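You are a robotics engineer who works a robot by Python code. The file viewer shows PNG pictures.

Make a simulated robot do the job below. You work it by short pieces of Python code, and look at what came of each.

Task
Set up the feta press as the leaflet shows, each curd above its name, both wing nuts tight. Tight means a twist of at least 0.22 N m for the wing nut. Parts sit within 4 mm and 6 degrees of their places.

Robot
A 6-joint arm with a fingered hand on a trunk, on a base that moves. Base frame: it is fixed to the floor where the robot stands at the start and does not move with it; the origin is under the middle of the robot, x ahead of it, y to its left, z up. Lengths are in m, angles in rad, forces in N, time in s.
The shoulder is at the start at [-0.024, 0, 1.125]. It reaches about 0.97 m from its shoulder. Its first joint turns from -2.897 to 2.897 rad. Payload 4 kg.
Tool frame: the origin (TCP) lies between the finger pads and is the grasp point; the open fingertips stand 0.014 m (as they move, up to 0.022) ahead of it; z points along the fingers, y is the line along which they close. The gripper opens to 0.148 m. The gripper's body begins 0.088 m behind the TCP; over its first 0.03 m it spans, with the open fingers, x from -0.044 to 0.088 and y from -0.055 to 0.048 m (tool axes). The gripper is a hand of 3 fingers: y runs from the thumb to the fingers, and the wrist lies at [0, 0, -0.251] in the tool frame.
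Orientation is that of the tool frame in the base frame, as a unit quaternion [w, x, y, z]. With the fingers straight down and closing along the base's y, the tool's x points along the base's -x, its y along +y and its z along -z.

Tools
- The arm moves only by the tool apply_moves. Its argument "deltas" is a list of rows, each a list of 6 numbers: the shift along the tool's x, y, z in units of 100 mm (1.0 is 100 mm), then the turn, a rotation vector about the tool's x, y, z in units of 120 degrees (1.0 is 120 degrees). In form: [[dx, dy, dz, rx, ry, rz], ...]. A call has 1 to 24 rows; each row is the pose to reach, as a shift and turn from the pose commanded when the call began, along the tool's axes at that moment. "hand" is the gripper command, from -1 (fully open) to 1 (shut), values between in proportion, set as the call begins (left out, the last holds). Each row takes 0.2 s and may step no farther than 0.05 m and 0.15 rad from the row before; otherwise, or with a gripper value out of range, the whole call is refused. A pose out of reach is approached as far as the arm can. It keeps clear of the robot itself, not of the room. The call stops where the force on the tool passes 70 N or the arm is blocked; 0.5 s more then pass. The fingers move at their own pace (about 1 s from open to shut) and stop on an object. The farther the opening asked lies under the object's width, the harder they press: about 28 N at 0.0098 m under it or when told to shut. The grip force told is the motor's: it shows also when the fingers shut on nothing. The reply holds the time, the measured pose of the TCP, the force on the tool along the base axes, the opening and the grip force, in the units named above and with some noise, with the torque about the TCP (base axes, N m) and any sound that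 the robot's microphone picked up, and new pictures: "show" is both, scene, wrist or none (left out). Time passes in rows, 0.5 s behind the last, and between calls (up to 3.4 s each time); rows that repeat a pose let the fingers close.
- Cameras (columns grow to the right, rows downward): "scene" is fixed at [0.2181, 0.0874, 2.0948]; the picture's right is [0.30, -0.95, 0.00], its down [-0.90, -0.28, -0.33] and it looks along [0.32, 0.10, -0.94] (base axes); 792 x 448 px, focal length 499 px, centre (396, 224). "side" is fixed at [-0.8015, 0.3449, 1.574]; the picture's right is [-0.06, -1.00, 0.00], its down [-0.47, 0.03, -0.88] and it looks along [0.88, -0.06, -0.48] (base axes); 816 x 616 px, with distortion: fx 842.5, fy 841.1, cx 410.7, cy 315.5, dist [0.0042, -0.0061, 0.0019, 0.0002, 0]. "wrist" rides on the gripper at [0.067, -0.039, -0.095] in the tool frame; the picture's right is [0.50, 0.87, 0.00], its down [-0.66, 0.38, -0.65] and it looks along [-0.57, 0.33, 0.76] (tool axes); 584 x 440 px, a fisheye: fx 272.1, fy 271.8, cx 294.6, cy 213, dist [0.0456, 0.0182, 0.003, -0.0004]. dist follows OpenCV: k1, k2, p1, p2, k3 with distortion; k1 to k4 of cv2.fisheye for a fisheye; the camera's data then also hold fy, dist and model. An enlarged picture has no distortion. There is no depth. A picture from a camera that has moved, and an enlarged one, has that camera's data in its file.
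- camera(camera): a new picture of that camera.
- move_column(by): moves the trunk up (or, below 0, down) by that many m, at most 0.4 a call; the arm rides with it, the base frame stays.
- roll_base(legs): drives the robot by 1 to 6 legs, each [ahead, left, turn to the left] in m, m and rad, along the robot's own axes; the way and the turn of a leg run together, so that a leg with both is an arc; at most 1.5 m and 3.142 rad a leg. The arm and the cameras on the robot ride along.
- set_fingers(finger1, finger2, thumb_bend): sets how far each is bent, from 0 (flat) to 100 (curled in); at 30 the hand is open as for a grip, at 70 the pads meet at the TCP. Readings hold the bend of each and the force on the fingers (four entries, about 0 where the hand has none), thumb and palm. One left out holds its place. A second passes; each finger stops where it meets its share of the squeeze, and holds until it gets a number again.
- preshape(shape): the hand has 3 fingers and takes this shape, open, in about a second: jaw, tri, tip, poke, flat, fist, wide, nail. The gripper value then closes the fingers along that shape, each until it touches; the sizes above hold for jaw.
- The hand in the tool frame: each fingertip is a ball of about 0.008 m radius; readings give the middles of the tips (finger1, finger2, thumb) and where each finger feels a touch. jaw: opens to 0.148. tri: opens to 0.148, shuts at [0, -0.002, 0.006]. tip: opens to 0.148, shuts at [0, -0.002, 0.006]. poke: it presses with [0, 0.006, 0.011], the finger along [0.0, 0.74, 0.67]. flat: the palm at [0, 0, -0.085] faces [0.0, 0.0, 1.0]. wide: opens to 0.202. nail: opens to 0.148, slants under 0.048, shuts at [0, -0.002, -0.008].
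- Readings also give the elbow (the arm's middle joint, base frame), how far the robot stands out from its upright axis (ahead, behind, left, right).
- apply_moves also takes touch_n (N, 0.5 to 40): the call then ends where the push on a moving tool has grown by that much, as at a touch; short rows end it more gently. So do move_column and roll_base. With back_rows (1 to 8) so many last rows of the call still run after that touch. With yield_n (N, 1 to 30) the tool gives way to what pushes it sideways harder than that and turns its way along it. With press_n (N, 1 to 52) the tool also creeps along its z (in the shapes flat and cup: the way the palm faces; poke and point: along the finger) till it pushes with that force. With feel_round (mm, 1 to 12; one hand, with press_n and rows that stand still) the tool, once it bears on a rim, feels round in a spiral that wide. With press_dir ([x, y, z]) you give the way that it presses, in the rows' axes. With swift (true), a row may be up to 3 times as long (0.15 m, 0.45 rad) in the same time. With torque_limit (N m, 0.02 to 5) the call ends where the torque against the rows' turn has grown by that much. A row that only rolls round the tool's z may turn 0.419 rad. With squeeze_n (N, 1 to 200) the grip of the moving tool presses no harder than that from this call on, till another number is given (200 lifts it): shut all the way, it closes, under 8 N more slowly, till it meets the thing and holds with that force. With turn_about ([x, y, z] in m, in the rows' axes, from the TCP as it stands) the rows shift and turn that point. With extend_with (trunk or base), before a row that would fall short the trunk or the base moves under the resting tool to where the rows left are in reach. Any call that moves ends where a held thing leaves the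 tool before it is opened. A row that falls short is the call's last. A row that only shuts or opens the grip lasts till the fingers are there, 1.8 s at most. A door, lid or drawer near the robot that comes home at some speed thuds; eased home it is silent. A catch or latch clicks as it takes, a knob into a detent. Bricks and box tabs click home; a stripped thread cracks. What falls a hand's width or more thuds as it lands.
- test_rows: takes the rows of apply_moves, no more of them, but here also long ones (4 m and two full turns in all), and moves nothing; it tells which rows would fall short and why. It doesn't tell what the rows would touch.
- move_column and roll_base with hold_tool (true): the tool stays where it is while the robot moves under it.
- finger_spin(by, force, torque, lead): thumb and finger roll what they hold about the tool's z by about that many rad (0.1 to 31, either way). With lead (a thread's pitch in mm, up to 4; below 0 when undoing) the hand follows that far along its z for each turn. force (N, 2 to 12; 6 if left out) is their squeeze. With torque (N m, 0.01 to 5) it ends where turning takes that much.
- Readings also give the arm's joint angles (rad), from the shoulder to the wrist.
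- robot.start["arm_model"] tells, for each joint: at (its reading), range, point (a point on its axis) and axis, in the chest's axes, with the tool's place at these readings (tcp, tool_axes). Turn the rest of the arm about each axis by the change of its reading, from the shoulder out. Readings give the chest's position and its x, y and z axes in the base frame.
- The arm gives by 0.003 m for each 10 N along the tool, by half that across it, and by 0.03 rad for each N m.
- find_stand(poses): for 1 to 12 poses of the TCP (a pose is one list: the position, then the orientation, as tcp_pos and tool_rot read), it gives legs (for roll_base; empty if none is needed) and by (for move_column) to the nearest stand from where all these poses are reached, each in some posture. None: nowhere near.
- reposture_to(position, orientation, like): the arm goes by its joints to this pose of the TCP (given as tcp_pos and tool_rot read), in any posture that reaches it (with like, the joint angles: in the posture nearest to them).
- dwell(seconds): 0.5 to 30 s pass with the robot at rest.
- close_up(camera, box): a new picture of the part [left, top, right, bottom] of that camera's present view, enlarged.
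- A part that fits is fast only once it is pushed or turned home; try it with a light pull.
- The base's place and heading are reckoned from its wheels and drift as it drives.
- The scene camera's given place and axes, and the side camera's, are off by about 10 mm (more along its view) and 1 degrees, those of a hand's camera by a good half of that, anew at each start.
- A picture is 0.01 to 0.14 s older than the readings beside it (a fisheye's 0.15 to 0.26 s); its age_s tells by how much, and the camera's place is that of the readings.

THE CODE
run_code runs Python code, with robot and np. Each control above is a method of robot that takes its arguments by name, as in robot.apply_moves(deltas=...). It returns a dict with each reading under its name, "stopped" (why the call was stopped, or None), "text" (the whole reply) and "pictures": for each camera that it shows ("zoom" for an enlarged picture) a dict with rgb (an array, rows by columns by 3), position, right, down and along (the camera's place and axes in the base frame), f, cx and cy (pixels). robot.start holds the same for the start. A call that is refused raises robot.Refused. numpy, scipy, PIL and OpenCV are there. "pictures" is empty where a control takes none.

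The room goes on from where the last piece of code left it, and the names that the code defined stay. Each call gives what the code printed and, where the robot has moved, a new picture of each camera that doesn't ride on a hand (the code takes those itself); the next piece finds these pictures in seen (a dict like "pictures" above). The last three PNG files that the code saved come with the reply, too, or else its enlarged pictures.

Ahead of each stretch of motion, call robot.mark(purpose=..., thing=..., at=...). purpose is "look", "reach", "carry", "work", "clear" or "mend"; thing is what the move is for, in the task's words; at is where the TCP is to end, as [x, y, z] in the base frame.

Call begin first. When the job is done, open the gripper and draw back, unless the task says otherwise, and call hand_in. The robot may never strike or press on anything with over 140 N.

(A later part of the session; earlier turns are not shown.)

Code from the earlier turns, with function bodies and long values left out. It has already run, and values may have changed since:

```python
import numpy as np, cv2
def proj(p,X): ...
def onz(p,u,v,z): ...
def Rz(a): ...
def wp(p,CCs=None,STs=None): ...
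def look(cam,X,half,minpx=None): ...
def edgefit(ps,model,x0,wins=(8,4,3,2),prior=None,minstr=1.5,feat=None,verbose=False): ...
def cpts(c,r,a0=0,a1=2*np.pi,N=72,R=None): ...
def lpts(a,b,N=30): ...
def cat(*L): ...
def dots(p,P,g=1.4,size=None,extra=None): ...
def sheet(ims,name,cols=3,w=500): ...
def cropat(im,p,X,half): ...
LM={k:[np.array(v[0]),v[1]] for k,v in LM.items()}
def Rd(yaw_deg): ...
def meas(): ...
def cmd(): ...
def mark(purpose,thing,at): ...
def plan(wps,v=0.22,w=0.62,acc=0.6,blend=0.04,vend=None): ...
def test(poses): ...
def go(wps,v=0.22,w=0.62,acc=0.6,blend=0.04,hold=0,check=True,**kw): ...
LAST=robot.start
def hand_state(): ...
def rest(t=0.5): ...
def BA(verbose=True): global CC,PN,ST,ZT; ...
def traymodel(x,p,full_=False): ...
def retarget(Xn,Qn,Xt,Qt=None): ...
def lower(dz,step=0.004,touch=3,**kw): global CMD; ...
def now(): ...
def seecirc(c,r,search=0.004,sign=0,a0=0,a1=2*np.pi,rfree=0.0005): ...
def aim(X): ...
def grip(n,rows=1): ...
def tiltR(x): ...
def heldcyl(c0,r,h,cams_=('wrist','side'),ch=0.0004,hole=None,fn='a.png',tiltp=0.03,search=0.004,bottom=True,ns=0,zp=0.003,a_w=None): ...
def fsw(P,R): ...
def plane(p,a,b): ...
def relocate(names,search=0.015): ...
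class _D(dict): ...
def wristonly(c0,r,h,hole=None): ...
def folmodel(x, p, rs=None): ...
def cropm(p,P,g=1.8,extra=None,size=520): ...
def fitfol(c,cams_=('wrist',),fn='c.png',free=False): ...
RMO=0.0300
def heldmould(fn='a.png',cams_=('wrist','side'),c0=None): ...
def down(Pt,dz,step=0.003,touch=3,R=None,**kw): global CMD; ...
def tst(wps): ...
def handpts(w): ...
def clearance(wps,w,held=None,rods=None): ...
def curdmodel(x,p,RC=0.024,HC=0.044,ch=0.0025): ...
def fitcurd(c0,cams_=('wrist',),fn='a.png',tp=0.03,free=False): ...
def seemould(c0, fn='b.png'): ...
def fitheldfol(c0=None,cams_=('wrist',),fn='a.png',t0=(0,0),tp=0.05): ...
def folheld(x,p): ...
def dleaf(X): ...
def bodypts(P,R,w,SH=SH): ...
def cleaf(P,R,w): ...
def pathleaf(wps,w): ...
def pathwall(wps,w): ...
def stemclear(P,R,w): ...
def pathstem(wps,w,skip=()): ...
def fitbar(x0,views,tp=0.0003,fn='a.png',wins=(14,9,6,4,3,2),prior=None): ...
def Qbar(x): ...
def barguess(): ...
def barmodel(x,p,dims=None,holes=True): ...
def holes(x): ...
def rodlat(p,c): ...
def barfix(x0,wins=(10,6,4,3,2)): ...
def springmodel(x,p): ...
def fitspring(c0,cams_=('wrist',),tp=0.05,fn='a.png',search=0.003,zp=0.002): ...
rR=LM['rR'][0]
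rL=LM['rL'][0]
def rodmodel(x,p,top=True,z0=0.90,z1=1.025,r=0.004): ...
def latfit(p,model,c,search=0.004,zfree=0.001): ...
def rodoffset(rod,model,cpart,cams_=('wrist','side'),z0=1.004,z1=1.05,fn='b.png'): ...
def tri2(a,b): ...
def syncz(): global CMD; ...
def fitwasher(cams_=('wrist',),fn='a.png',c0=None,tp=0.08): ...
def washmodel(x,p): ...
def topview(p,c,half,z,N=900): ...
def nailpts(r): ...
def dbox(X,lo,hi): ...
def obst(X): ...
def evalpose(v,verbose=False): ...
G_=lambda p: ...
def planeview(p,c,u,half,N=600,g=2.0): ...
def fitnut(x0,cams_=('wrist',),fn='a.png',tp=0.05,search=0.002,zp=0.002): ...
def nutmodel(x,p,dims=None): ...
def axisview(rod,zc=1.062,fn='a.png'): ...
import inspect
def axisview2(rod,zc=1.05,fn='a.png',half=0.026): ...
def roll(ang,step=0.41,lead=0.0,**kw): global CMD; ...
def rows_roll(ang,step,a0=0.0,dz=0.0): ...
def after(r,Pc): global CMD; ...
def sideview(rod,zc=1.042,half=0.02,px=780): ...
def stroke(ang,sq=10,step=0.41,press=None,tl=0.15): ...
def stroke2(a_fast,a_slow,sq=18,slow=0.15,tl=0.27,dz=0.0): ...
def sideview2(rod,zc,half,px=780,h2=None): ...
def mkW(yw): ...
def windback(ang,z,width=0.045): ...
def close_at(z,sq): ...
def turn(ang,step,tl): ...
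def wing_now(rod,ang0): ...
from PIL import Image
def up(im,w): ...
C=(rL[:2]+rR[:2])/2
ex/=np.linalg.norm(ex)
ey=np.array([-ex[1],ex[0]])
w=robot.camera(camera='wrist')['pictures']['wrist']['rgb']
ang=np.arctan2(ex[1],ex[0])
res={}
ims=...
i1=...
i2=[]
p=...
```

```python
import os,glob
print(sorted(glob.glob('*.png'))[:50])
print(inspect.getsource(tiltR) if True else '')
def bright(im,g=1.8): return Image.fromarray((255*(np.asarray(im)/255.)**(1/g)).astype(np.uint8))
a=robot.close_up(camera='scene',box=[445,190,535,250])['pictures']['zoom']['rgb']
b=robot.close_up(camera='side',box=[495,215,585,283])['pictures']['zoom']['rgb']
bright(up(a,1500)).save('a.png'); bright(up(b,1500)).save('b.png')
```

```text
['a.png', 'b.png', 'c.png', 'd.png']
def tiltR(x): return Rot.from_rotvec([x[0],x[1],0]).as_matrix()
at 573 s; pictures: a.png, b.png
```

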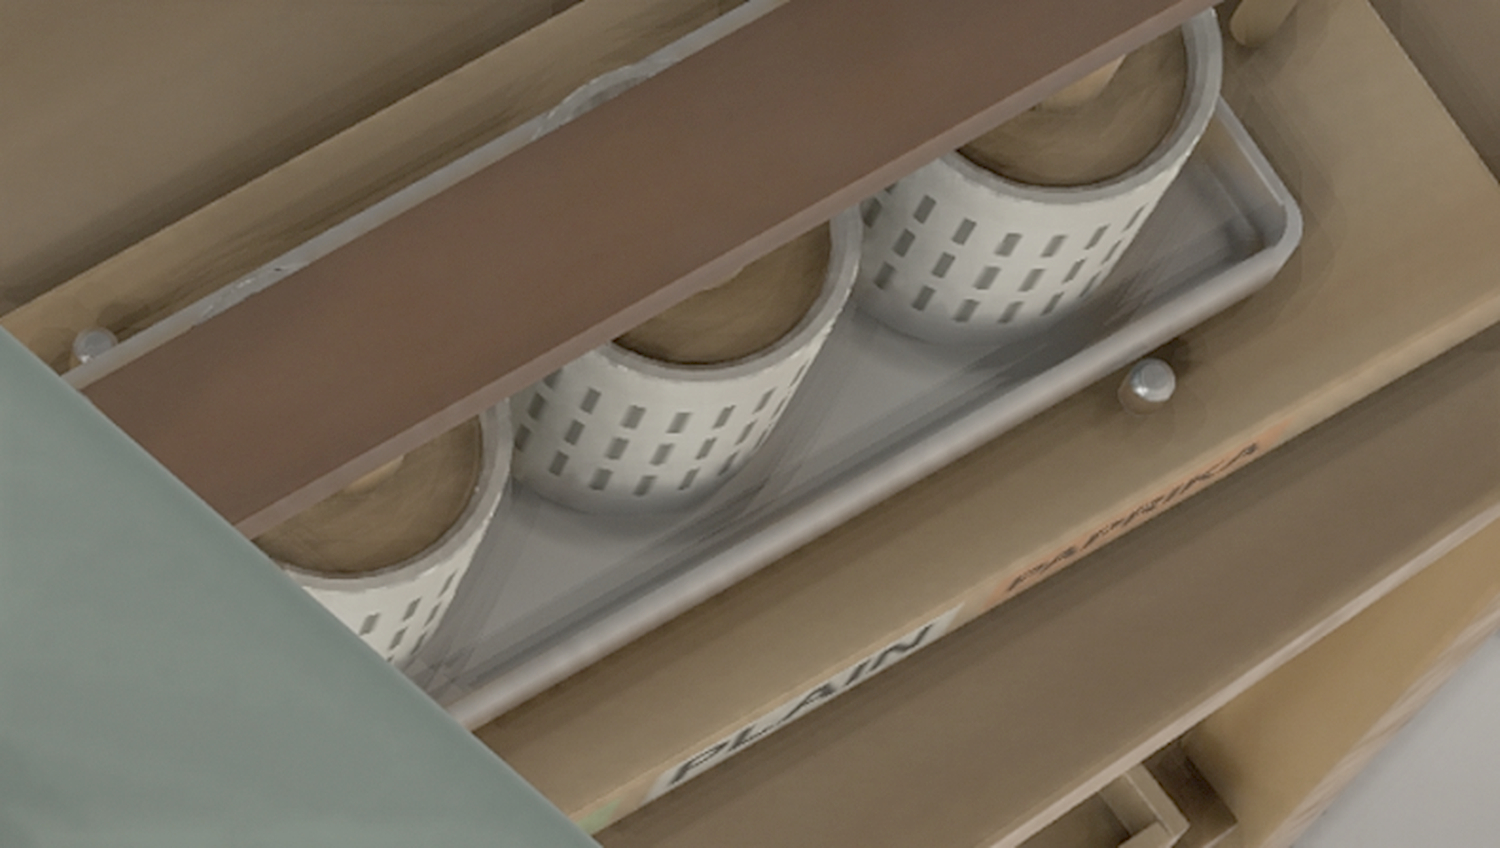

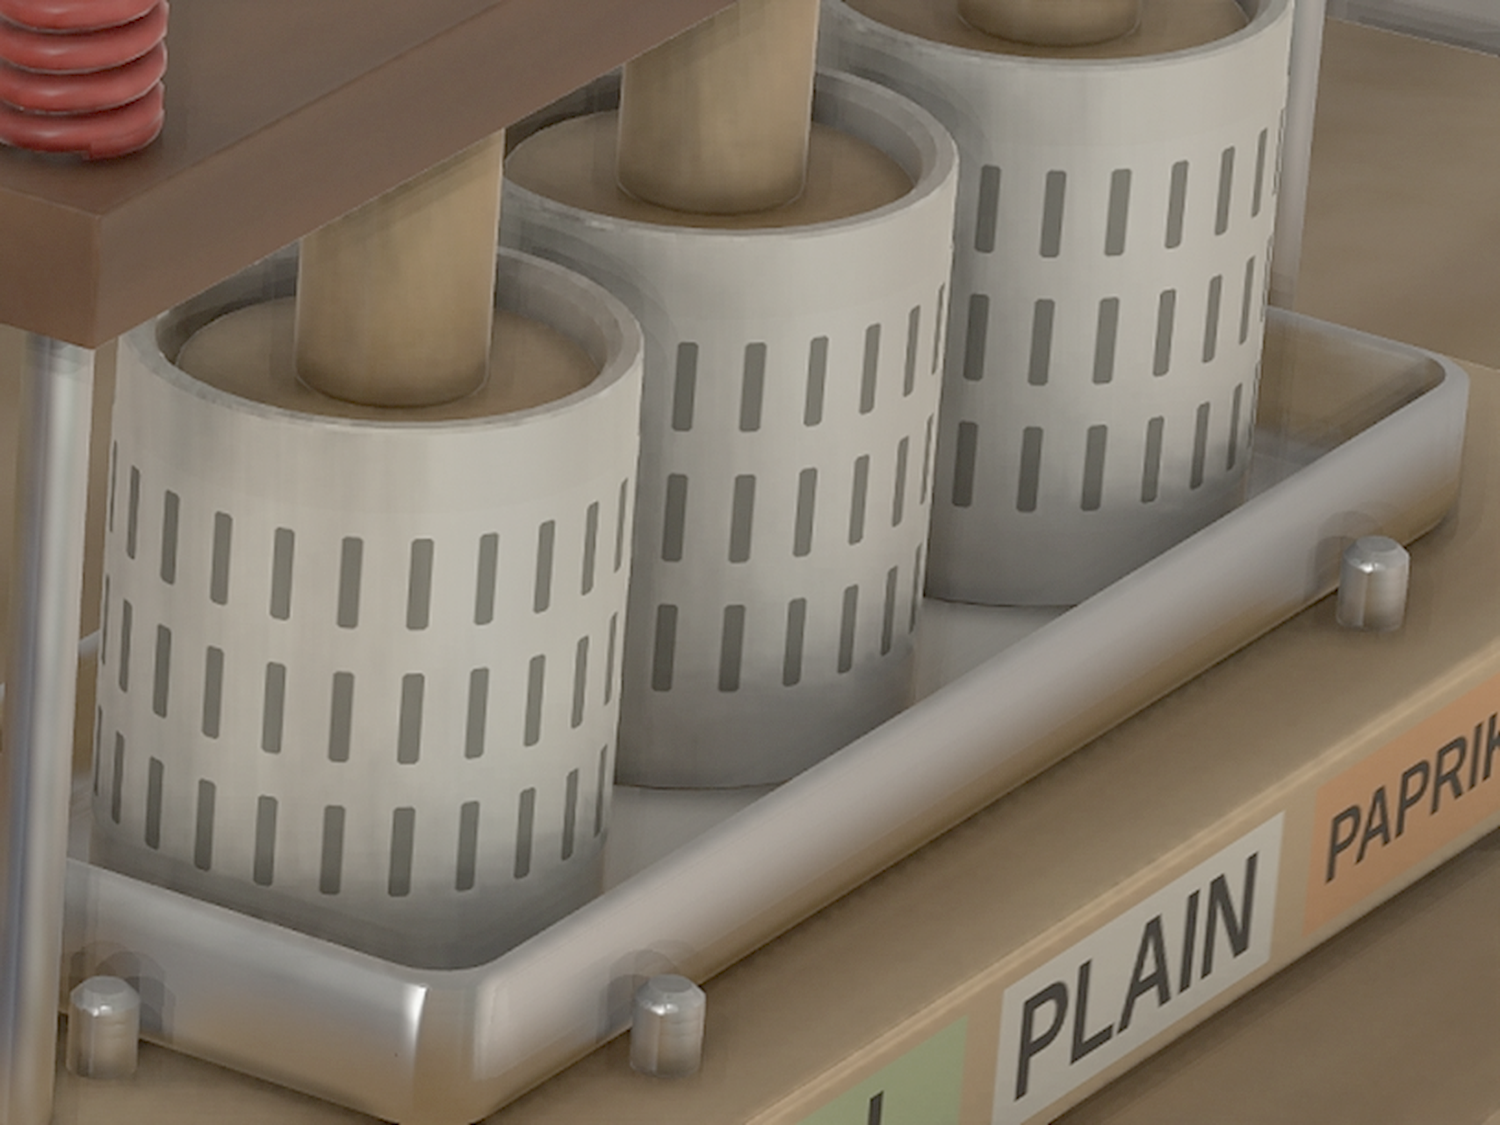

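```python
ims=[]; res2={}
for name,s in (('L',-0.072),('M',0),('R',0.072)):
    c0=np.r_[C+ex*s,0.9525]
    p1=wp(look('side',c0-[0,0,0.03],0.055)); p2=wp(look('scene',c0-[0,0,0.02],0.06)); p1['nm']='side'; p2['nm']='scene'
    def m(x,p):
        c=np.r_[x[:2],0.9525+x[2]]; v=p['position']-c; a=np.arctan2(v[1],v[0]); ri=0.0273+x[3]; ro=RMO+x[4]; b=np.arccos(ro/np.hypot(v[0],v[1])); z=np.array([0,0,1.])
        if p['nm']=='side':
            L=[cpts(c,ri,a-0.6,a+1.0,30),cpts(c,ri,a+1.9,a+2.4,10)]
            o_=ro*np.array([np.cos(a+b),np.sin(a+b),0]); L.append(lpts(c+o_-z*0.003,c+o_-z*0.045,40))
            if name=='L': o_=ro*np.array([np.cos(a-b),np.sin(a-b),0]); L.append(lpts(c+o_-z*0.003,c+o_-z*0.03,20))
            if name!='M': L.append(cpts(c,ri,a-2.0,a-1.2,12))
        else:
            L=[cpts(c,ri,ang-(2.15 if name=='L' else 2.6),ang-0.6,50)]
            o_=ro*np.array([np.cos(a+b),np.sin(a+b),0]); L.append(lpts(c+o_-z*0.003,c+o_-z*0.04,24))
        return cat(*L)
    x0=np.r_[res[name][:2],0,0,0]
    x,inf=edgefit([p1,p2],m,x0,wins=(6,4,3,2),prior=[.003,.003,.001,0.0003,0.0003],minstr=0.6)
    d=x[:2]-c0[:2]; print(name,'offset along/across mm %.1f %.1f  |%.1f| z %.1f dri %.2f dro %.2f'%(d@ex*1e3,d@ey*1e3,np.linalg.norm(d)*1e3,x[2]*1e3,x[3]*1e3,x[4]*1e3),'inl %.2f'%inf['inl']); res2[name]=x
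    ims+= [cropat(dots(p,m(x,p)[0],1.0),p,c0-[0,0,0.02],0.046) for p in (p1,p2)]
sheet(ims[0::2]+ims[1::2],'a.png',3,520)
# reference: pegs and rod tips in the same two cameras
def tri(X,r=0.003,half=0.012):
    ps=[wp(look(cm,X,half)) for cm in ('side','scene')]
    return ps
out=[]
for k in ('pFL','pFR','pL'):
    X=LM[k][0]; p=wp(look('side',X,0.02)); out.append(cropat(dots(p,cpts(X,0.003,N=16)[0],1.0),p,X,0.012))
for X in (rL,rR):
    p=wp(look('side',X,0.02)); out.append(cropat(dots(p,cpts(np.array(X),0.003,N=16)[0],1.0),p,X,0.012))
sheet(out,'b.png',5,320)
for k in ('pFL','pFR','pBL','pBR','pL','pR'): d=LM[k][0][:2]-C; print(k,'%.1f %.1f'%(d@ex*1e3,d@ey*1e3))
```

```text
L offset along/across mm 4.0 2.3  |4.6| z 0.1 dri 1.01 dro -0.21 inl 0.83
M offset along/across mm 3.3 4.1  |5.3| z 0.0 dri 1.13 dro 0.06 inl 0.92
R offset along/across mm 1.2 -1.4  |1.8| z 0.1 dri -0.75 dro -0.87 inl 0.93
pFL -79.7 -48.8
pFR 80.3 -48.8
pBL -79.8 48.6
pBR 80.0 48.8
pL -120.7 0.0
pR 121.0 0.0
at 573 s; pictures: a.png, b.png
```

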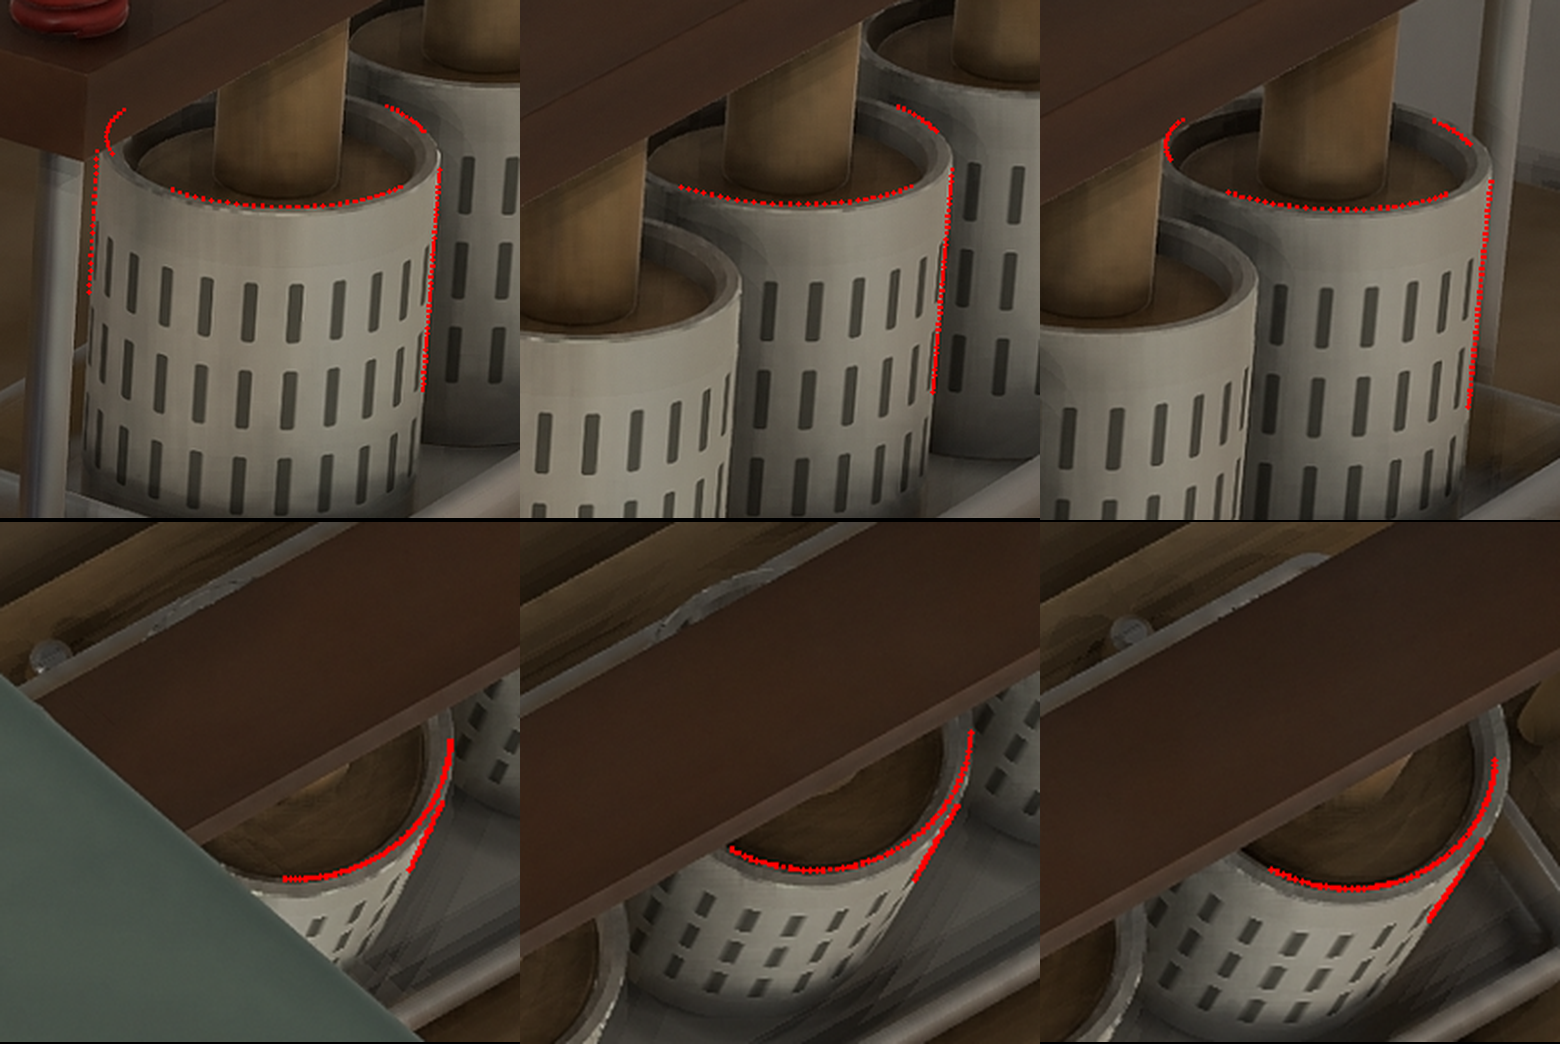

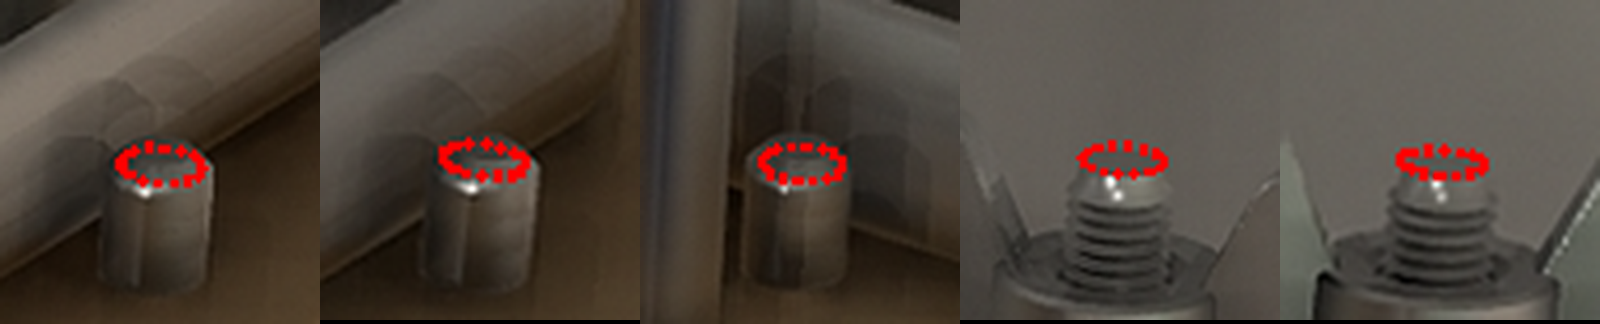

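```python
import cv2
from scipy.optimize import least_squares
def blobs(p,k,amin,amax):
    g=cv2.GaussianBlur(p['rgb'].astype(np.float32).mean(2),(0,0),1.0)
    cl=cv2.morphologyEx(g,cv2.MORPH_CLOSE,cv2.getStructuringElement(cv2.MORPH_ELLIPSE,(k,k)))
    rel=(cl-g)/(cl+1); mk=(rel>0.17).astype(np.uint8)
    n,lab,st,cen=cv2.connectedComponentsWithStats(mk)
    return np.array([cen[i] for i in range(1,n) if amin<st[i,4]<amax])
def cylhit(p,uv,c):
    X1=onz(p,uv[0],uv[1],0.9); o=p['position']; d=X1-o; d/=np.linalg.norm(d)
    A=d[0]**2+d[1]**2; B=2*((o[:2]-c[:2])@d[:2]); Cc=((o[:2]-c[:2])**2).sum()-RMO**2; D=B*B-4*A*Cc
    if D<0: return None
    X=o+d*(-B-np.sqrt(D))/(2*A); return X
DATA={}; ims=[]
for name,s in (('L',-0.072),('M',0),('R',0.072)):
    c0=np.r_[C+ex*s,0.9525]; c=res[name][:2]
    for cm,half in (('side',0.05),('scene',0.05)):
        p=wp(look(cm,c0-[0,0,0.033],half)); ppm=p['f']/np.linalg.norm(c0-p['position'])*1e-3
        fs=1 if cm=='side' else 0.45
        B=blobs(p,int(4.5*ppm)|1,8*fs*ppm**2,40*fs*ppm**2); keep=[]
        v=p['position'][:2]-c; a0=np.arctan2(v[1],v[0])
        for uv in B:
            X=cylhit(p,uv,c)
            if X is None: continue
            a=(np.arctan2(X[1]-c[1],X[0]-c[0])-a0+np.pi)%(2*np.pi)-np.pi
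            lo=-0.9 if (name=='L' and cm=='side') or (cm=='scene' and name!='L') else (-0.15 if cm=='side' else 0.0)
            if 0.893<X[2]<0.942 and lo<a<0.95: keep.append((uv,a+a0,X[2]))
        DATA[name,cm]=(p,keep)
        print(name,cm,'ppm %.1f'%ppm,len(keep),sorted([(round(np.degrees(k[1])%360),round(k[2]*1e3-900,1)) for k in keep]))
        im=Image.fromarray(p['rgb']); from PIL import ImageDraw; dr=ImageDraw.Draw(im)
        for k in keep: dr.ellipse([k[0][0]-2,k[0][1]-2,k[0][0]+2,k[0][1]+2],fill=(255,0,0))
        ims.append(im)
sheet(ims[0::2]+ims[1::2],'a.png',3,520)
```

```text
L side ppm 3.1 21 [(160, np.float64(1.5)), (160, np.float64(17.9)), (160, np.float64(34.3)), (175, np.float64(1.3)), (175, np.float64(17.8)), (175, np.float64(34.4)), (189, np.float64(1.3)), (189, np.float64(17.7)), (189, np.float64(34.1)), (204, np.float64(1.3)), (204, np.float64(17.7)), (204, np.float64(34.2)), (219, np.float64(1.3)), (219, np.float64(17.7)), (219, np.float64(34.2)), (234, np.float64(1.3)), (234, np.float64(17.7)), (234, np.float64(34.2)), (249, np.float64(1.2)), (249, np.float64(17.7)), (249, np.float64(34.1))]
L scene ppm 2.5 3 [(249, np.float64(33.0)), (264, np.float64(16.5)), (264, np.float64(32.7))]
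M side ppm 3.0 12 [(206, np.float64(1.0)), (206, np.float64(17.6)), (206, np.float64(34.1)), (221, np.float64(1.0)), (221, np.float64(17.6)), (221, np.float64(34.1)), (236, np.float64(1.1)), (236, np.float64(17.6)), (236, np.float64(34.0)), (251, np.float64(1.1)), (251, np.float64(17.6)), (251, np.float64(34.0))]
M scene ppm 2.5 15 [(191, np.float64(15.6)), (192, np.float64(-3.5)), (192, np.float64(30.8)), (206, np.float64(-0.6)), (206, np.float64(16.0)), (206, np.float64(32.4)), (221, np.float64(-0.5)), (221, np.float64(16.0)), (221, np.float64(32.4)), (236, np.float64(-0.3)), (236, np.float64(16.3)), (236, np.float64(32.3)), (251, np.float64(-1.1)), (251, np.float64(15.8)), (251, np.float64(32.1))]
R side ppm 2.9 15 [(196, np.float64(1.1)), (196, np.float64(17.6)), (196, np.float64(34.1)), (211, np.float64(1.1)), (211, np.float64(17.5)), (211, np.float64(34.0)), (226, np.float64(1.0)), (226, np.float64(17.5)), (226, np.float64(34.1)), (241, np.float64(1.1)), (241, np.float64(17.4)), (241, np.float64(34.0)), (256, np.float64(1.0)), (256, np.float64(17.5)), (256, np.float64(34.0))]
R scene ppm 2.4 15 [(182, np.float64(16.5)), (196, np.float64(-0.4)), (196, np.float64(15.9)), (196, np.float64(32.5)), (211, np.float64(-0.7)), (211, np.float64(16.1)), (211, np.float64(32.6)), (226, np.float64(-0.5)), (226, np.float64(16.0)), (226, np.float64(32.5)), (241, np.float64(-0.7)), (241, np.float64(15.8)), (242, np.float64(32.1)), (256, np.float64(15.2)), (256, np.float64(31.8))]
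at 573 s; pictures: a.png
```

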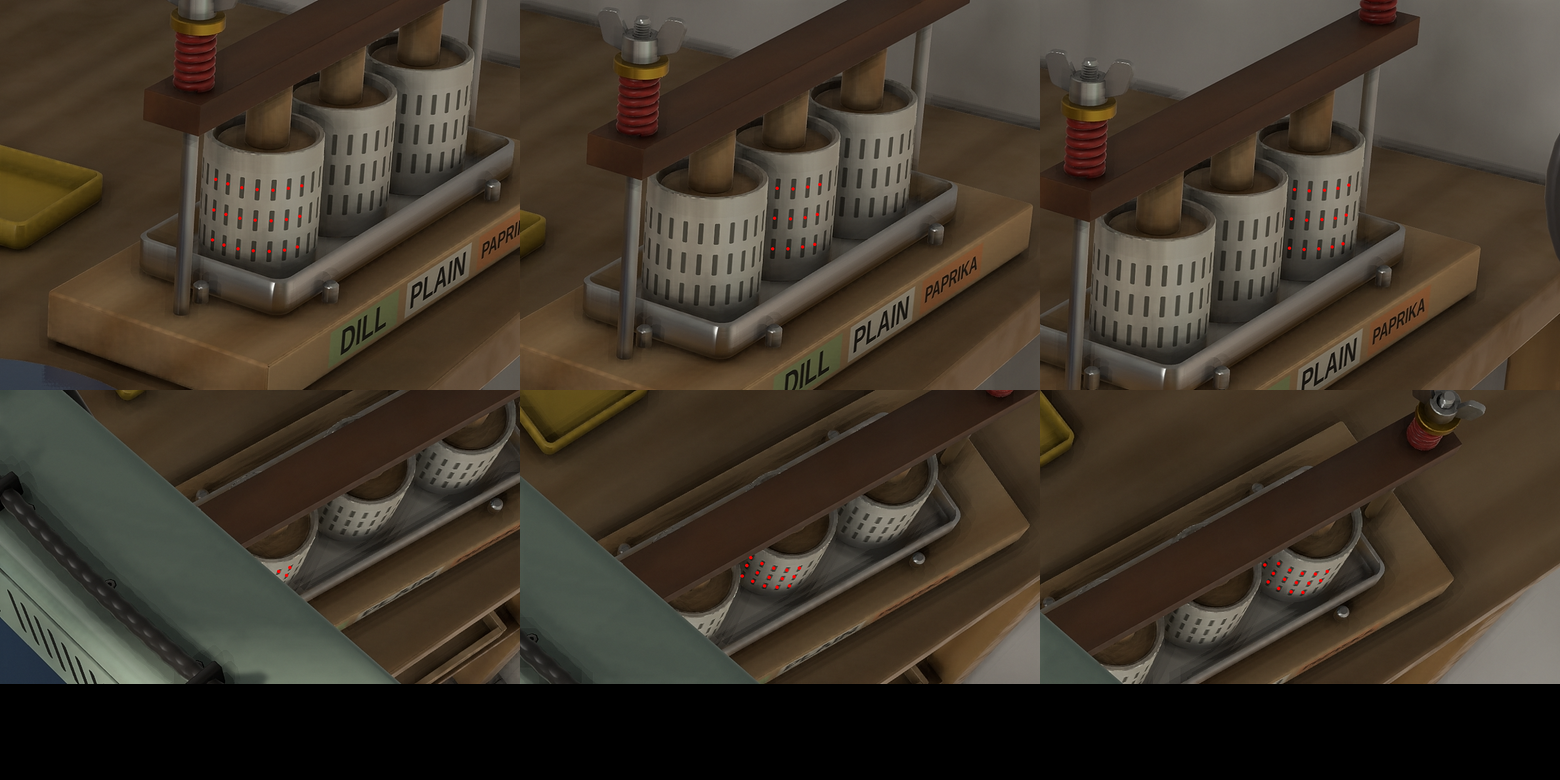

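```python
obs=[]
th0={}
for i,name in enumerate('LMR'):
    th0[name]=np.angle(np.mean([np.exp(24j*k[1]) for k in DATA[name,'side'][1]]))/24
    for cm in ('side','scene'):
        p,keep=DATA[name,cm]
        for uv,a,z in keep:
            j=int(round((a-th0[name])/(np.pi/12))); ring=int(round((z-0.9005)/0.0165))
            if cm=='scene' and abs((np.degrees(a)%360)-225)>42: continue
            if cm=='scene' and (np.degrees(a)%360)<194: continue
            obs.append((i,p,uv,j,ring))
def resid(x,tilt=True):
    r=[]
    for i,p,uv,j,ring in obs:
        cx,cy,th,tx,ty=x[3+5*i:8+5*i]; a=th+j*np.pi/12
        X=np.r_[cx,cy,x[0]]+tiltR([tx,ty])@np.array([x[2]*np.cos(a),x[2]*np.sin(a),(ring-1)*x[1]])
        r+=list((proj(p,X)-uv)/0.3)
    for i in range(3): r+=list(x[6+5*i:8+5*i]/(0.02 if tilt else 1e-4))
    r.append((x[2]-0.0301)/0.0002)
    return np.array(r)
x0=np.r_[0.9176,0.0165,0.030,np.concatenate([np.r_[res[n][:2],th0[n],0,0] for n in 'LMR'])]
for tl in (True,False):
    s_=least_squares(resid,x0,args=(tl,),loss='soft_l1',x_scale=1e-3); x=s_.x
    print('z',x[0],'step',x[1],'r',x[2],'rms px',np.sqrt(np.mean(s_.fun**2))*0.3)
    for i,(n,s) in enumerate(zip('LMR',(-0.072,0,0.072))):
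        d=x[3+5*i:5+5*i]-C-ex*s; print(' ',n,'along %.1f across %.1f |%.1f|'%(d@ex*1e3,d@ey*1e3,np.linalg.norm(d)*1e3),'tilt',np.degrees(x[6+5*i:8+5*i]))
MX=x.copy()
```

```text
z 0.9179253196750267 step 0.016487821246759543 r 0.029783409702214426 rms px 0.168845913585812
  L along 2.1 across 1.0 |2.3| tilt [ 0.0383 -0.1237]
  M along 1.2 across 2.8 |3.0| tilt [ 0.0306 -0.0489]
  R along 0.4 across -1.1 |1.2| tilt [ 0.0581 -0.0153]
z 0.9178961417110503 step 0.01647576807544312 r 0.029783769836734728 rms px 0.16984966879985156
  L along 2.0 across 1.0 |2.3| tilt [-0.     -0.0001]
  M along 1.2 across 2.8 |3.0| tilt [ 0. -0.]
  R along 0.5 across -1.1 |1.2| tilt [0.0001 0.0001]
at 573 s; pictures: none, as the robot has not moved
```

```python
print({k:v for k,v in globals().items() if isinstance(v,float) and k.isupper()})
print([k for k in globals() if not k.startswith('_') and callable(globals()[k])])
ims=[]
for i,(name,s) in enumerate((('L',-0.072),('M',0),('R',0.072))):
    c0=np.r_[C+ex*s,0.947]
    p=wp(look('side',c0,0.03)); d=c0-p['position']; n=np.array([-d[1],d[0],0]); n/=np.linalg.norm(n)
    ims.append(planeview(p,c0,-n,0.033,520,1.7)); print(name,'right dir along/across',-n[:2]@ex,-n[:2]@ey,'tan elev',-d[2]/np.hypot(d[0],d[1]))
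for i,(name,s) in enumerate((('L',-0.072),('M',0),('R',0.072))):
    c0=np.r_[C+ex*s,0.947]
    p=wp(look('scene',c0,0.03)); im=cropat(dots(p,cpts(c0,0.012,N=24)[0],0.8),p,c0,0.033); ims.append(bright(im,1.5))
sheet(ims,'a.png',3,520)
```

```text
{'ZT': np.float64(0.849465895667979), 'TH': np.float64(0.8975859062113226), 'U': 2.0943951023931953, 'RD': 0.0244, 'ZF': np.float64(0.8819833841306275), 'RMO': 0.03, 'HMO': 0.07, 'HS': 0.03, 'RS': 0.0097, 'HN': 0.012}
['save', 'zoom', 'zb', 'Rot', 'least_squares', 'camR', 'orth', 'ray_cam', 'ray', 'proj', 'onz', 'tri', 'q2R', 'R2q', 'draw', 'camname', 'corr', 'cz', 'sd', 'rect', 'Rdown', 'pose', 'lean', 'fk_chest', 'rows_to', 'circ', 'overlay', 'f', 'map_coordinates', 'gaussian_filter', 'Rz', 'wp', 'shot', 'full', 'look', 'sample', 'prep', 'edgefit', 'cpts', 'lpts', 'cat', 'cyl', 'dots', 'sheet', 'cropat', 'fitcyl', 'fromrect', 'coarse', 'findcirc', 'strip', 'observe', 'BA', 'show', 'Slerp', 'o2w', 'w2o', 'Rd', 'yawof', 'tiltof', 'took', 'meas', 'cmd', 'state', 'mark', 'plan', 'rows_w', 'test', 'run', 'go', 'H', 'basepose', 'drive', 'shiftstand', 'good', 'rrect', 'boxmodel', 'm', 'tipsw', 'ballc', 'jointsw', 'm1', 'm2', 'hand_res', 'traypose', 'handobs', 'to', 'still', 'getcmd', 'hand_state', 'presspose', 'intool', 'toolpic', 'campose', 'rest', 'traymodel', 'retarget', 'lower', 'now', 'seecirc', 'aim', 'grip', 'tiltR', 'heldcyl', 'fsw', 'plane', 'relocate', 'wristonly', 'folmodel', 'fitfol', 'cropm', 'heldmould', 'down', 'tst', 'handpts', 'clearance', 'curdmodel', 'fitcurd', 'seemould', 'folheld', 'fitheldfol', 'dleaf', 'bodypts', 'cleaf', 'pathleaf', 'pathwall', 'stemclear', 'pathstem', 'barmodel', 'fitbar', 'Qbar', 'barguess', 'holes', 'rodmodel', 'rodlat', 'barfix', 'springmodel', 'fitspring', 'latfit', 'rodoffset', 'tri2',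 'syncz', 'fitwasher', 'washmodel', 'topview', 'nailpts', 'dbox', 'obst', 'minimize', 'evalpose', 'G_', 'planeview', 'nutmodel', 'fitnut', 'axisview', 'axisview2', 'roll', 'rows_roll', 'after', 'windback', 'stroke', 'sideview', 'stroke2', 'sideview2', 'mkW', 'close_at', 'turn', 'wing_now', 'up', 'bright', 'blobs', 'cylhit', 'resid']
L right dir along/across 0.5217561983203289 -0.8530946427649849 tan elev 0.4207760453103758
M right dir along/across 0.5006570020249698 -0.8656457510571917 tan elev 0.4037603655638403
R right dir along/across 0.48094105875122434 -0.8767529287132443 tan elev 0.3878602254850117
at 573 s; pictures: a.png
```

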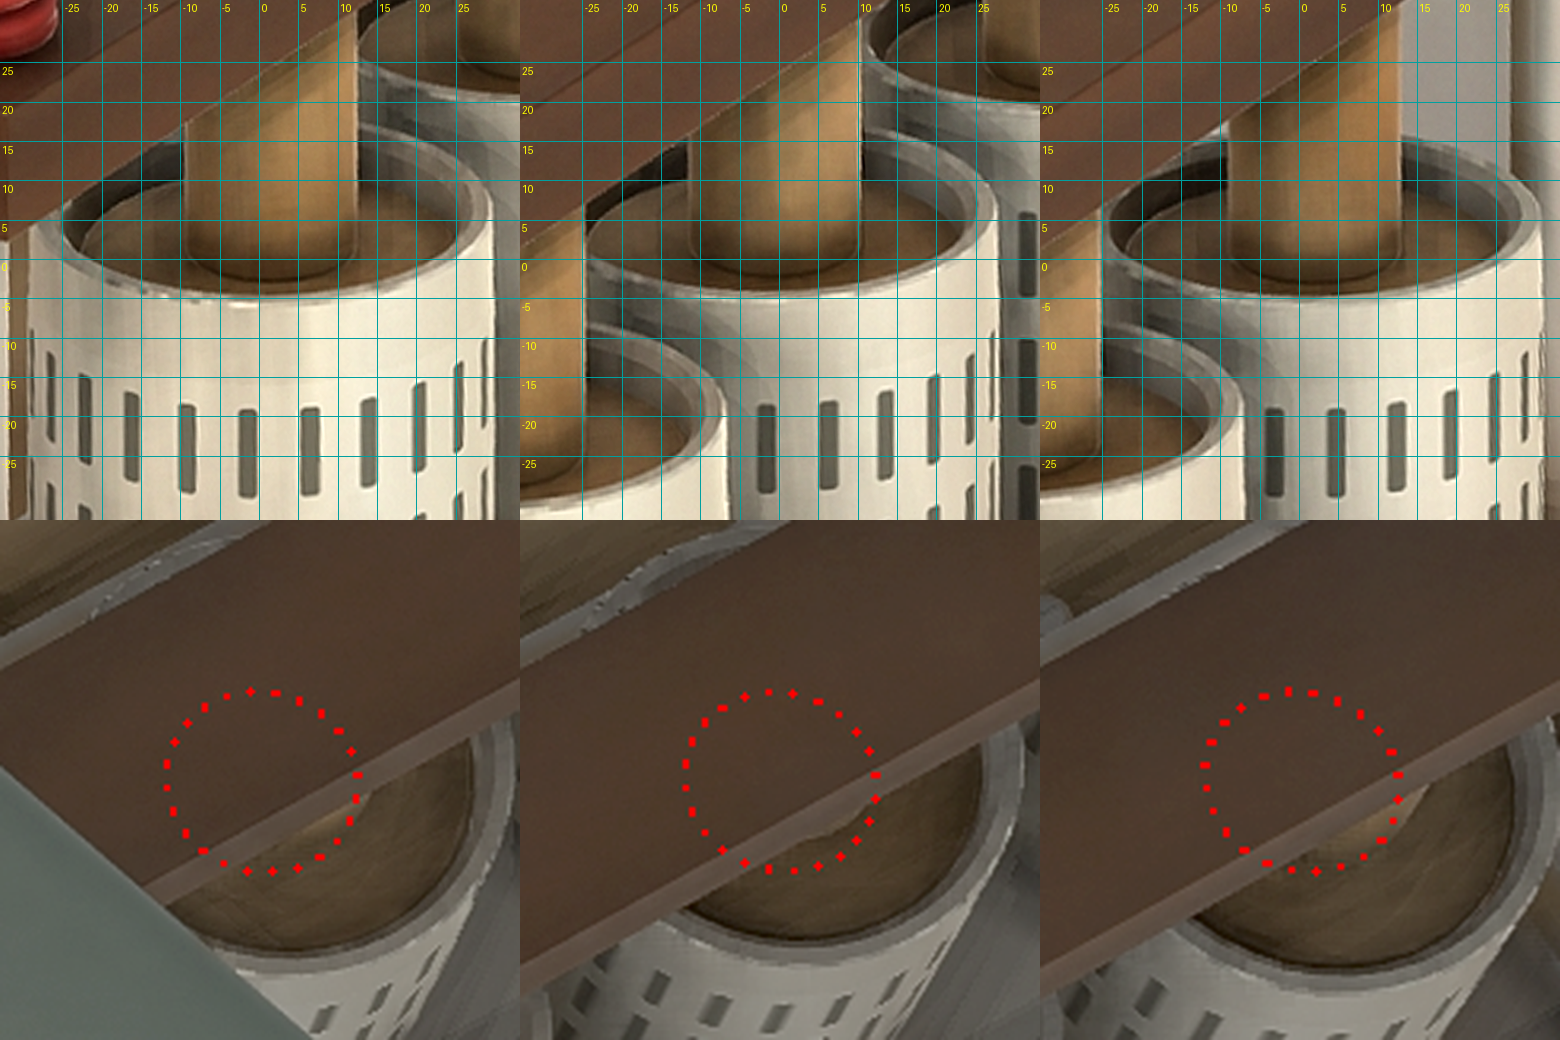

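```python
def near(v):
    try:
        v=np.asarray(v,float)
        if v.ndim==1 and 2<=len(v)<=8:
            for n,s in zip('LMR',(-0.072,0,0.072)):
                d=v[:2]-C-ex*s
                if np.linalg.norm(d)<0.008: return n,round(float(d@ex*1e3),1),round(float(d@ey*1e3),1),np.round(v[2:],4)
    except Exception: pass
for k,v in list(globals().items()):
    if k.startswith('_') or k in('LM','res','res2'): continue
    if isinstance(v,dict):
        for kk,vv in list(v.items())[:40]:
            r_=near(vv)
            if r_: print(k,kk,r_)
    elif isinstance(v,(list,tuple)) and len(v)<20 and not near(v):
        for kk,vv in enumerate(v):
            r_=near(vv)
            if r_: print(k,kk,r_)
    else:
        r_=near(v)
        if r_: print(k,r_)
```

```text
c ('R', 1.2, -0.4, array([], dtype=float64))
D2 ('M', 0.5, 0.7, array([0.8926]))
c0 ('R', -0.0, -0.0, array([0.947]))
pc ('M', -0.2, 0.1, array([0.888]))
x2 ('R', 3.7, 4.6, array([0.9746, 0.0054, 0.008 ]))
tg ('R', 0.2, 1.5, array([0.8975]))
C0 ('R', 0.5, 0.9, array([0.9142]))
hole ('R', -0.5, -5.1, array([0.]))
U2 ('M', 0.5, 0.7, array([0.8896]))
U1 ('L', 0.4, 0.9, array([0.8896]))
U3 ('R', 0.4, 0.9, array([0.8896]))
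c3 ('R', 1.4, -0.5, array([0.8905]))
xs ('L', -0.9, 1.8, array([ 0.9156,  0.0128, -0.005 ]))
d3 ('R', 0.1, 1.8, array([0.893]))
d1 ('L', 2.1, 1.2, array([0.893]))
xm ('M', 2.3, 2.8, array([0.0003]))
STEM 0 ('L', 1.4, 1.1, array([0.9835]))
STEM 1 ('M', 2.0, 2.2, array([0.9835]))
STEM 2 ('R', 0.7, -0.2, array([0.9835]))
Pf ('M', -1.7, -1.2, array([1.0006]))
rc ('M', -0.1, -0.0, array([1.0543]))
C ('M', 0.0, 0.0, array([], dtype=float64))
at 573 s; pictures: none, as the robot has not moved
```

```python
Mc=MX[8:10].copy(); u=(Mc-C)/np.linalg.norm(Mc-C); au=np.degrees(np.arctan2(u[1],u[0])); print(Mc,u,au)
ywN=au-120
print(LAST['fingertips'])
Rn=Rd(ywN); tips=np.array(LAST['fingertips'])@Rn.T; k=int(np.argmin(tips[:,:2]@u)); print(k,tips[k])
Pcon=np.r_[Mc+u*(0.030+0.008)-tips[k][:2],0.919]; Pst=Pcon+np.r_[u*0.009,0]; print(Pcon,Pst)
W=[(np.array([0.47,0.54,1.13]),Rd(ywN)),(np.r_[Pst[:2]+u*0.006,1.04],Rn),(np.r_[Pst[:2],0.965],Rn),(Pst,Rn)]
print(clearance(W,0.148),test(plan(W)))
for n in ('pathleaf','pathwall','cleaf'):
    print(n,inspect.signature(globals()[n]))
try: print(pathleaf(W,0.148))
except Exception as e: print('ERR',e)
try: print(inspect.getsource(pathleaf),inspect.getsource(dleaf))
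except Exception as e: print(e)
```

```text
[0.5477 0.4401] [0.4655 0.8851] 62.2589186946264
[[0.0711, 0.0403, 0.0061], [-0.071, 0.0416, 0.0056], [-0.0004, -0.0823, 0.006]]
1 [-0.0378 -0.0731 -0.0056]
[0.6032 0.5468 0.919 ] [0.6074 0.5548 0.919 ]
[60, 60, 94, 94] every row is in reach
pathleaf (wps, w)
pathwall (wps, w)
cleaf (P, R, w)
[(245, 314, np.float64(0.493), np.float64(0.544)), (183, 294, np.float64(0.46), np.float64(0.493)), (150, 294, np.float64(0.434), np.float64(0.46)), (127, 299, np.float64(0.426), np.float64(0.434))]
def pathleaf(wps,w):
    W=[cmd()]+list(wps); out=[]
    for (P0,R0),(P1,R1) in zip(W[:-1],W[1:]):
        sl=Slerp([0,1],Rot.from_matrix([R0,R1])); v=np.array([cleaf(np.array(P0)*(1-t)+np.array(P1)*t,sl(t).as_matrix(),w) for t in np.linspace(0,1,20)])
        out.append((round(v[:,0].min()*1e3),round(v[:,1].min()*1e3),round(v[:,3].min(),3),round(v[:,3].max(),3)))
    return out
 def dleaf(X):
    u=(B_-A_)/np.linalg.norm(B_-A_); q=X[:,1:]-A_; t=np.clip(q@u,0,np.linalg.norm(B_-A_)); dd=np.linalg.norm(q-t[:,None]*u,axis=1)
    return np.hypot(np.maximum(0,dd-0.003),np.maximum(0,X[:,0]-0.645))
at 573 s; pictures: scene, side
```

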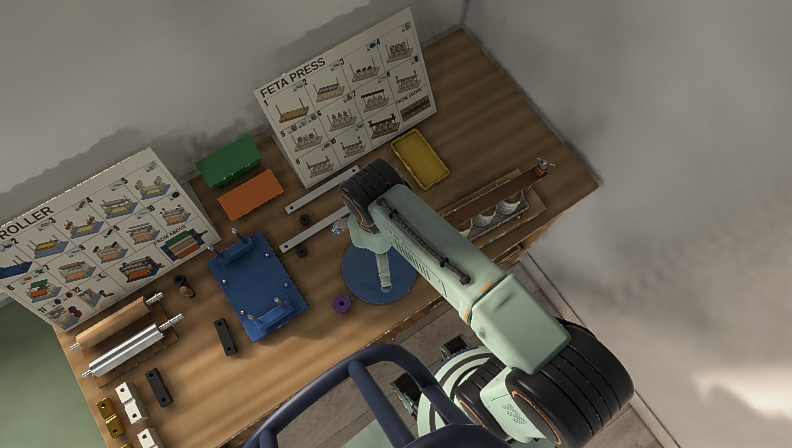

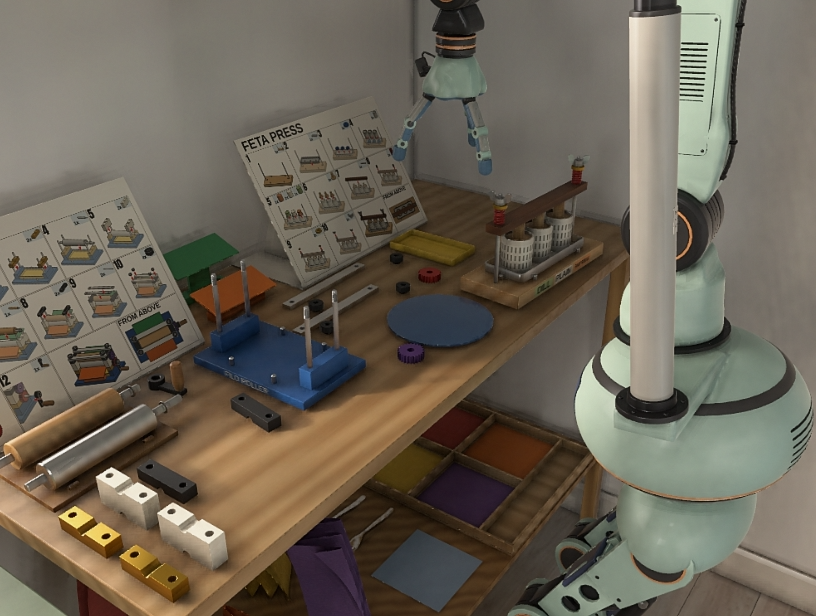

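```python
Hp=handpts(0.148); X=Pcon+Hp[:,:3]@Rn.T
dm=np.hypot(np.maximum(0,np.hypot(*(X[:,:2]-Mc).T)-0.03),np.maximum(0,X[:,2]-0.9525))-Hp[:,3]
o=np.argsort(dm)[:6]; print(np.c_[dm[o]*1e3,X[o,2],Hp[o,3]])
ac=(X[:,:2]-C)@ey; db=np.hypot(np.maximum(0,abs(ac)-0.019),np.maximum(0,abs(X[:,2]-0.991)-0.008))-Hp[:,3]; print('bar',db.min())
if db.min()>0.012:
    mark('reach','middle mould',Pst)
    go(W,blend=0.04); rest(); hand_state()
    print(now()[0],cmd()[0],meas()[0])
    p=wp(look('wrist',np.r_[Mc+u*0.03,0.925],0.04)); bright(Image.fromarray(p['rgb']),1.4).resize((876,660)).save('a.png')
    p=wp(look('side',np.r_[Mc+u*0.03,0.925],0.06)); bright(Image.fromarray(p['rgb']),1.4).save('b.png')
```

```text
[[-12.       0.935    0.012 ]
 [-12.       0.9262   0.012 ]
 [-12.       0.9478   0.012 ]
 [-12.       0.9414   0.012 ]
 [-12.       0.935    0.012 ]
 [-12.       0.9306   0.012 ]]
bar 0.011061411901223783
at 573 s; pictures: none, as the robot has not moved
```

```python
P,R=now(); 
p=wp(look('side',P+[0,0,0.04],0.11))
ims=[]
for kk in range(3):
    t=R@np.array(LAST['fingertips'][kk]); e=np.r_[t[:2],0]; e/=np.linalg.norm(e)
    d=P-p['position']; d[2]=0; d/=np.linalg.norm(d); print(kk,np.degrees(np.arctan2(e[1],e[0])),'sin',np.cross(d,e)[2])
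    ims.append(planeview(p,P+t+[0,0,0.025],e if np.cross(d,e)[2]<0 else -e,0.05,520,1.5))
sheet(ims,'a.png',3,520); bright(Image.fromarray(p['rgb']),1.4).save('b.png')
```

```text
0 7.5974120305997666 sin -0.4102728314296471
1 -112.50073923219794 sin -0.5832559180371076
2 127.39195746472369 sin 0.99527400205709
at 573 s; pictures: a.png, b.png
```

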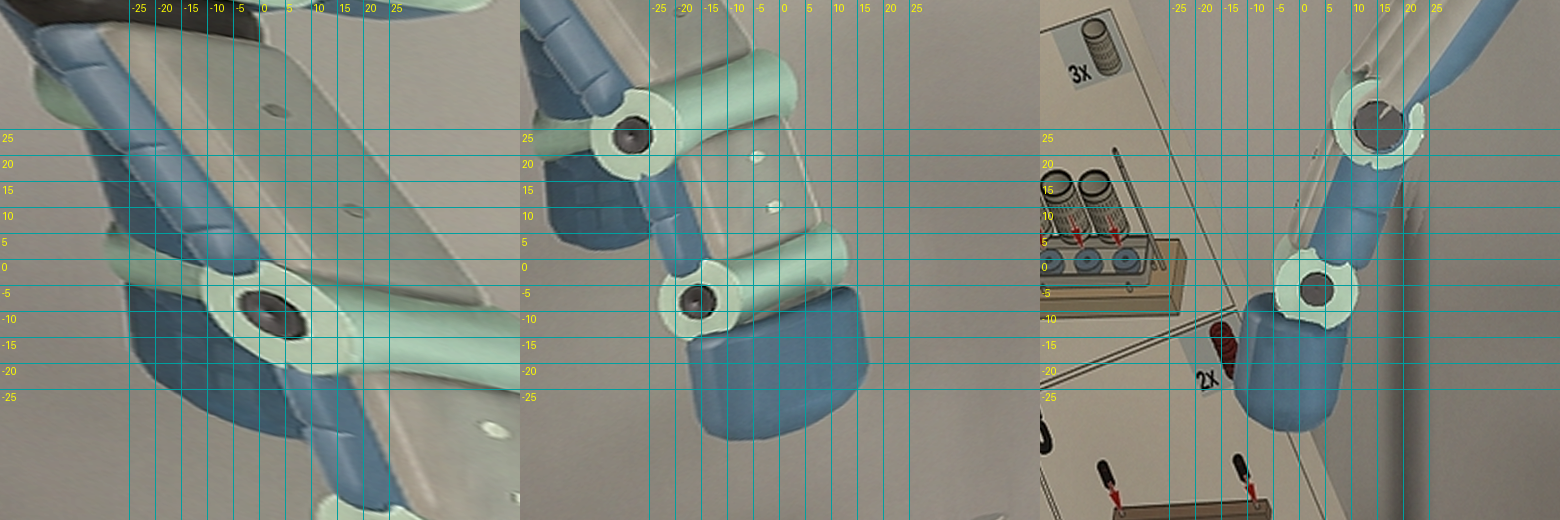

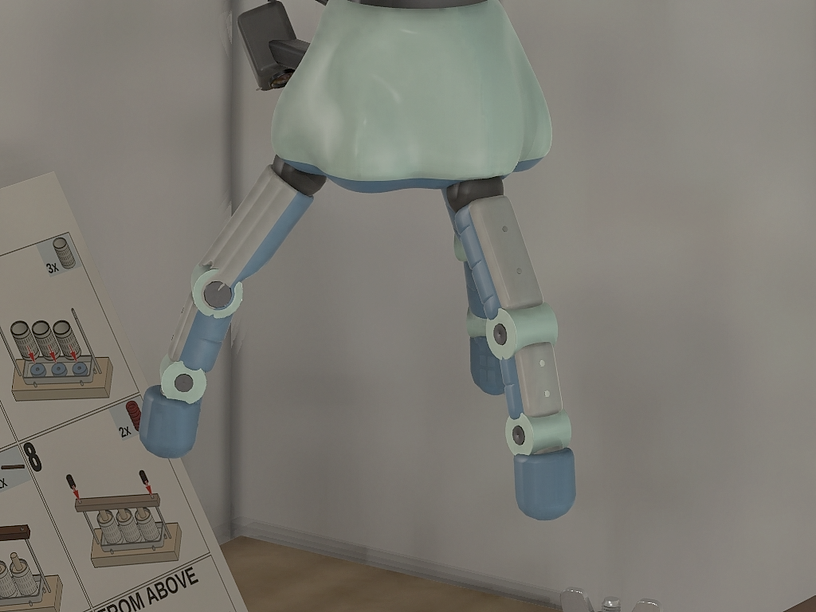

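```python
Pst=Pcon+np.r_[u*0.0115,0]
W=[(np.array([0.47,0.54,1.13]),Rn),(np.r_[Pst[:2]+u*0.006,1.04],Rn),(np.r_[Pst[:2],0.965],Rn),(Pst,Rn)]
mark('reach','middle mould',Pst)
go(W,blend=0.04); rest(); hand_state()
print(now()[0],cmd()[0],meas()[0])
p=wp(look('wrist',np.r_[Mc+u*0.03,0.925],0.04)); bright(Image.fromarray(p['rgb']),1.4).resize((876,660)).save('a.png')
p=wp(look('side',np.r_[Mc+u*0.03,0.925],0.06)); bright(Image.fromarray(p['rgb']),1.4).save('b.png')
```

```text
t576 tcp [0.6078 0.5568 0.9165] yaw -57.8 tilt [-0.2 -0.1] F [ 0.4  0.3 -0.2] M [-0.05  0.03  0.03] w 0.1464 grip 0.0 q [0.63 0.64 1.56 0.11 0.84 1.87]  
t577 tcp [0.6079 0.5568 0.9162] yaw -57.8 tilt [-0.2 -0.1] F [ 0.2 -0.6 -0.2] M [-0.02  0.02 -0.03] w 0.1464 grip 0.0 q [0.63 0.64 1.56 0.11 0.83 1.87]  
tips [[0.0711, 0.0403, 0.0061], [-0.071, 0.0416, 0.0056], [-0.0004, -0.0823, 0.006]] forces [0.1, 0.1, 0.0, 0.0, 0.0, 0.0] touch None
[0.6098 0.5572 0.9178] [0.6086 0.557  0.919 ] [0.6079 0.5568 0.9162]
at 577 s; pictures: scene, side, a.png, b.png
```

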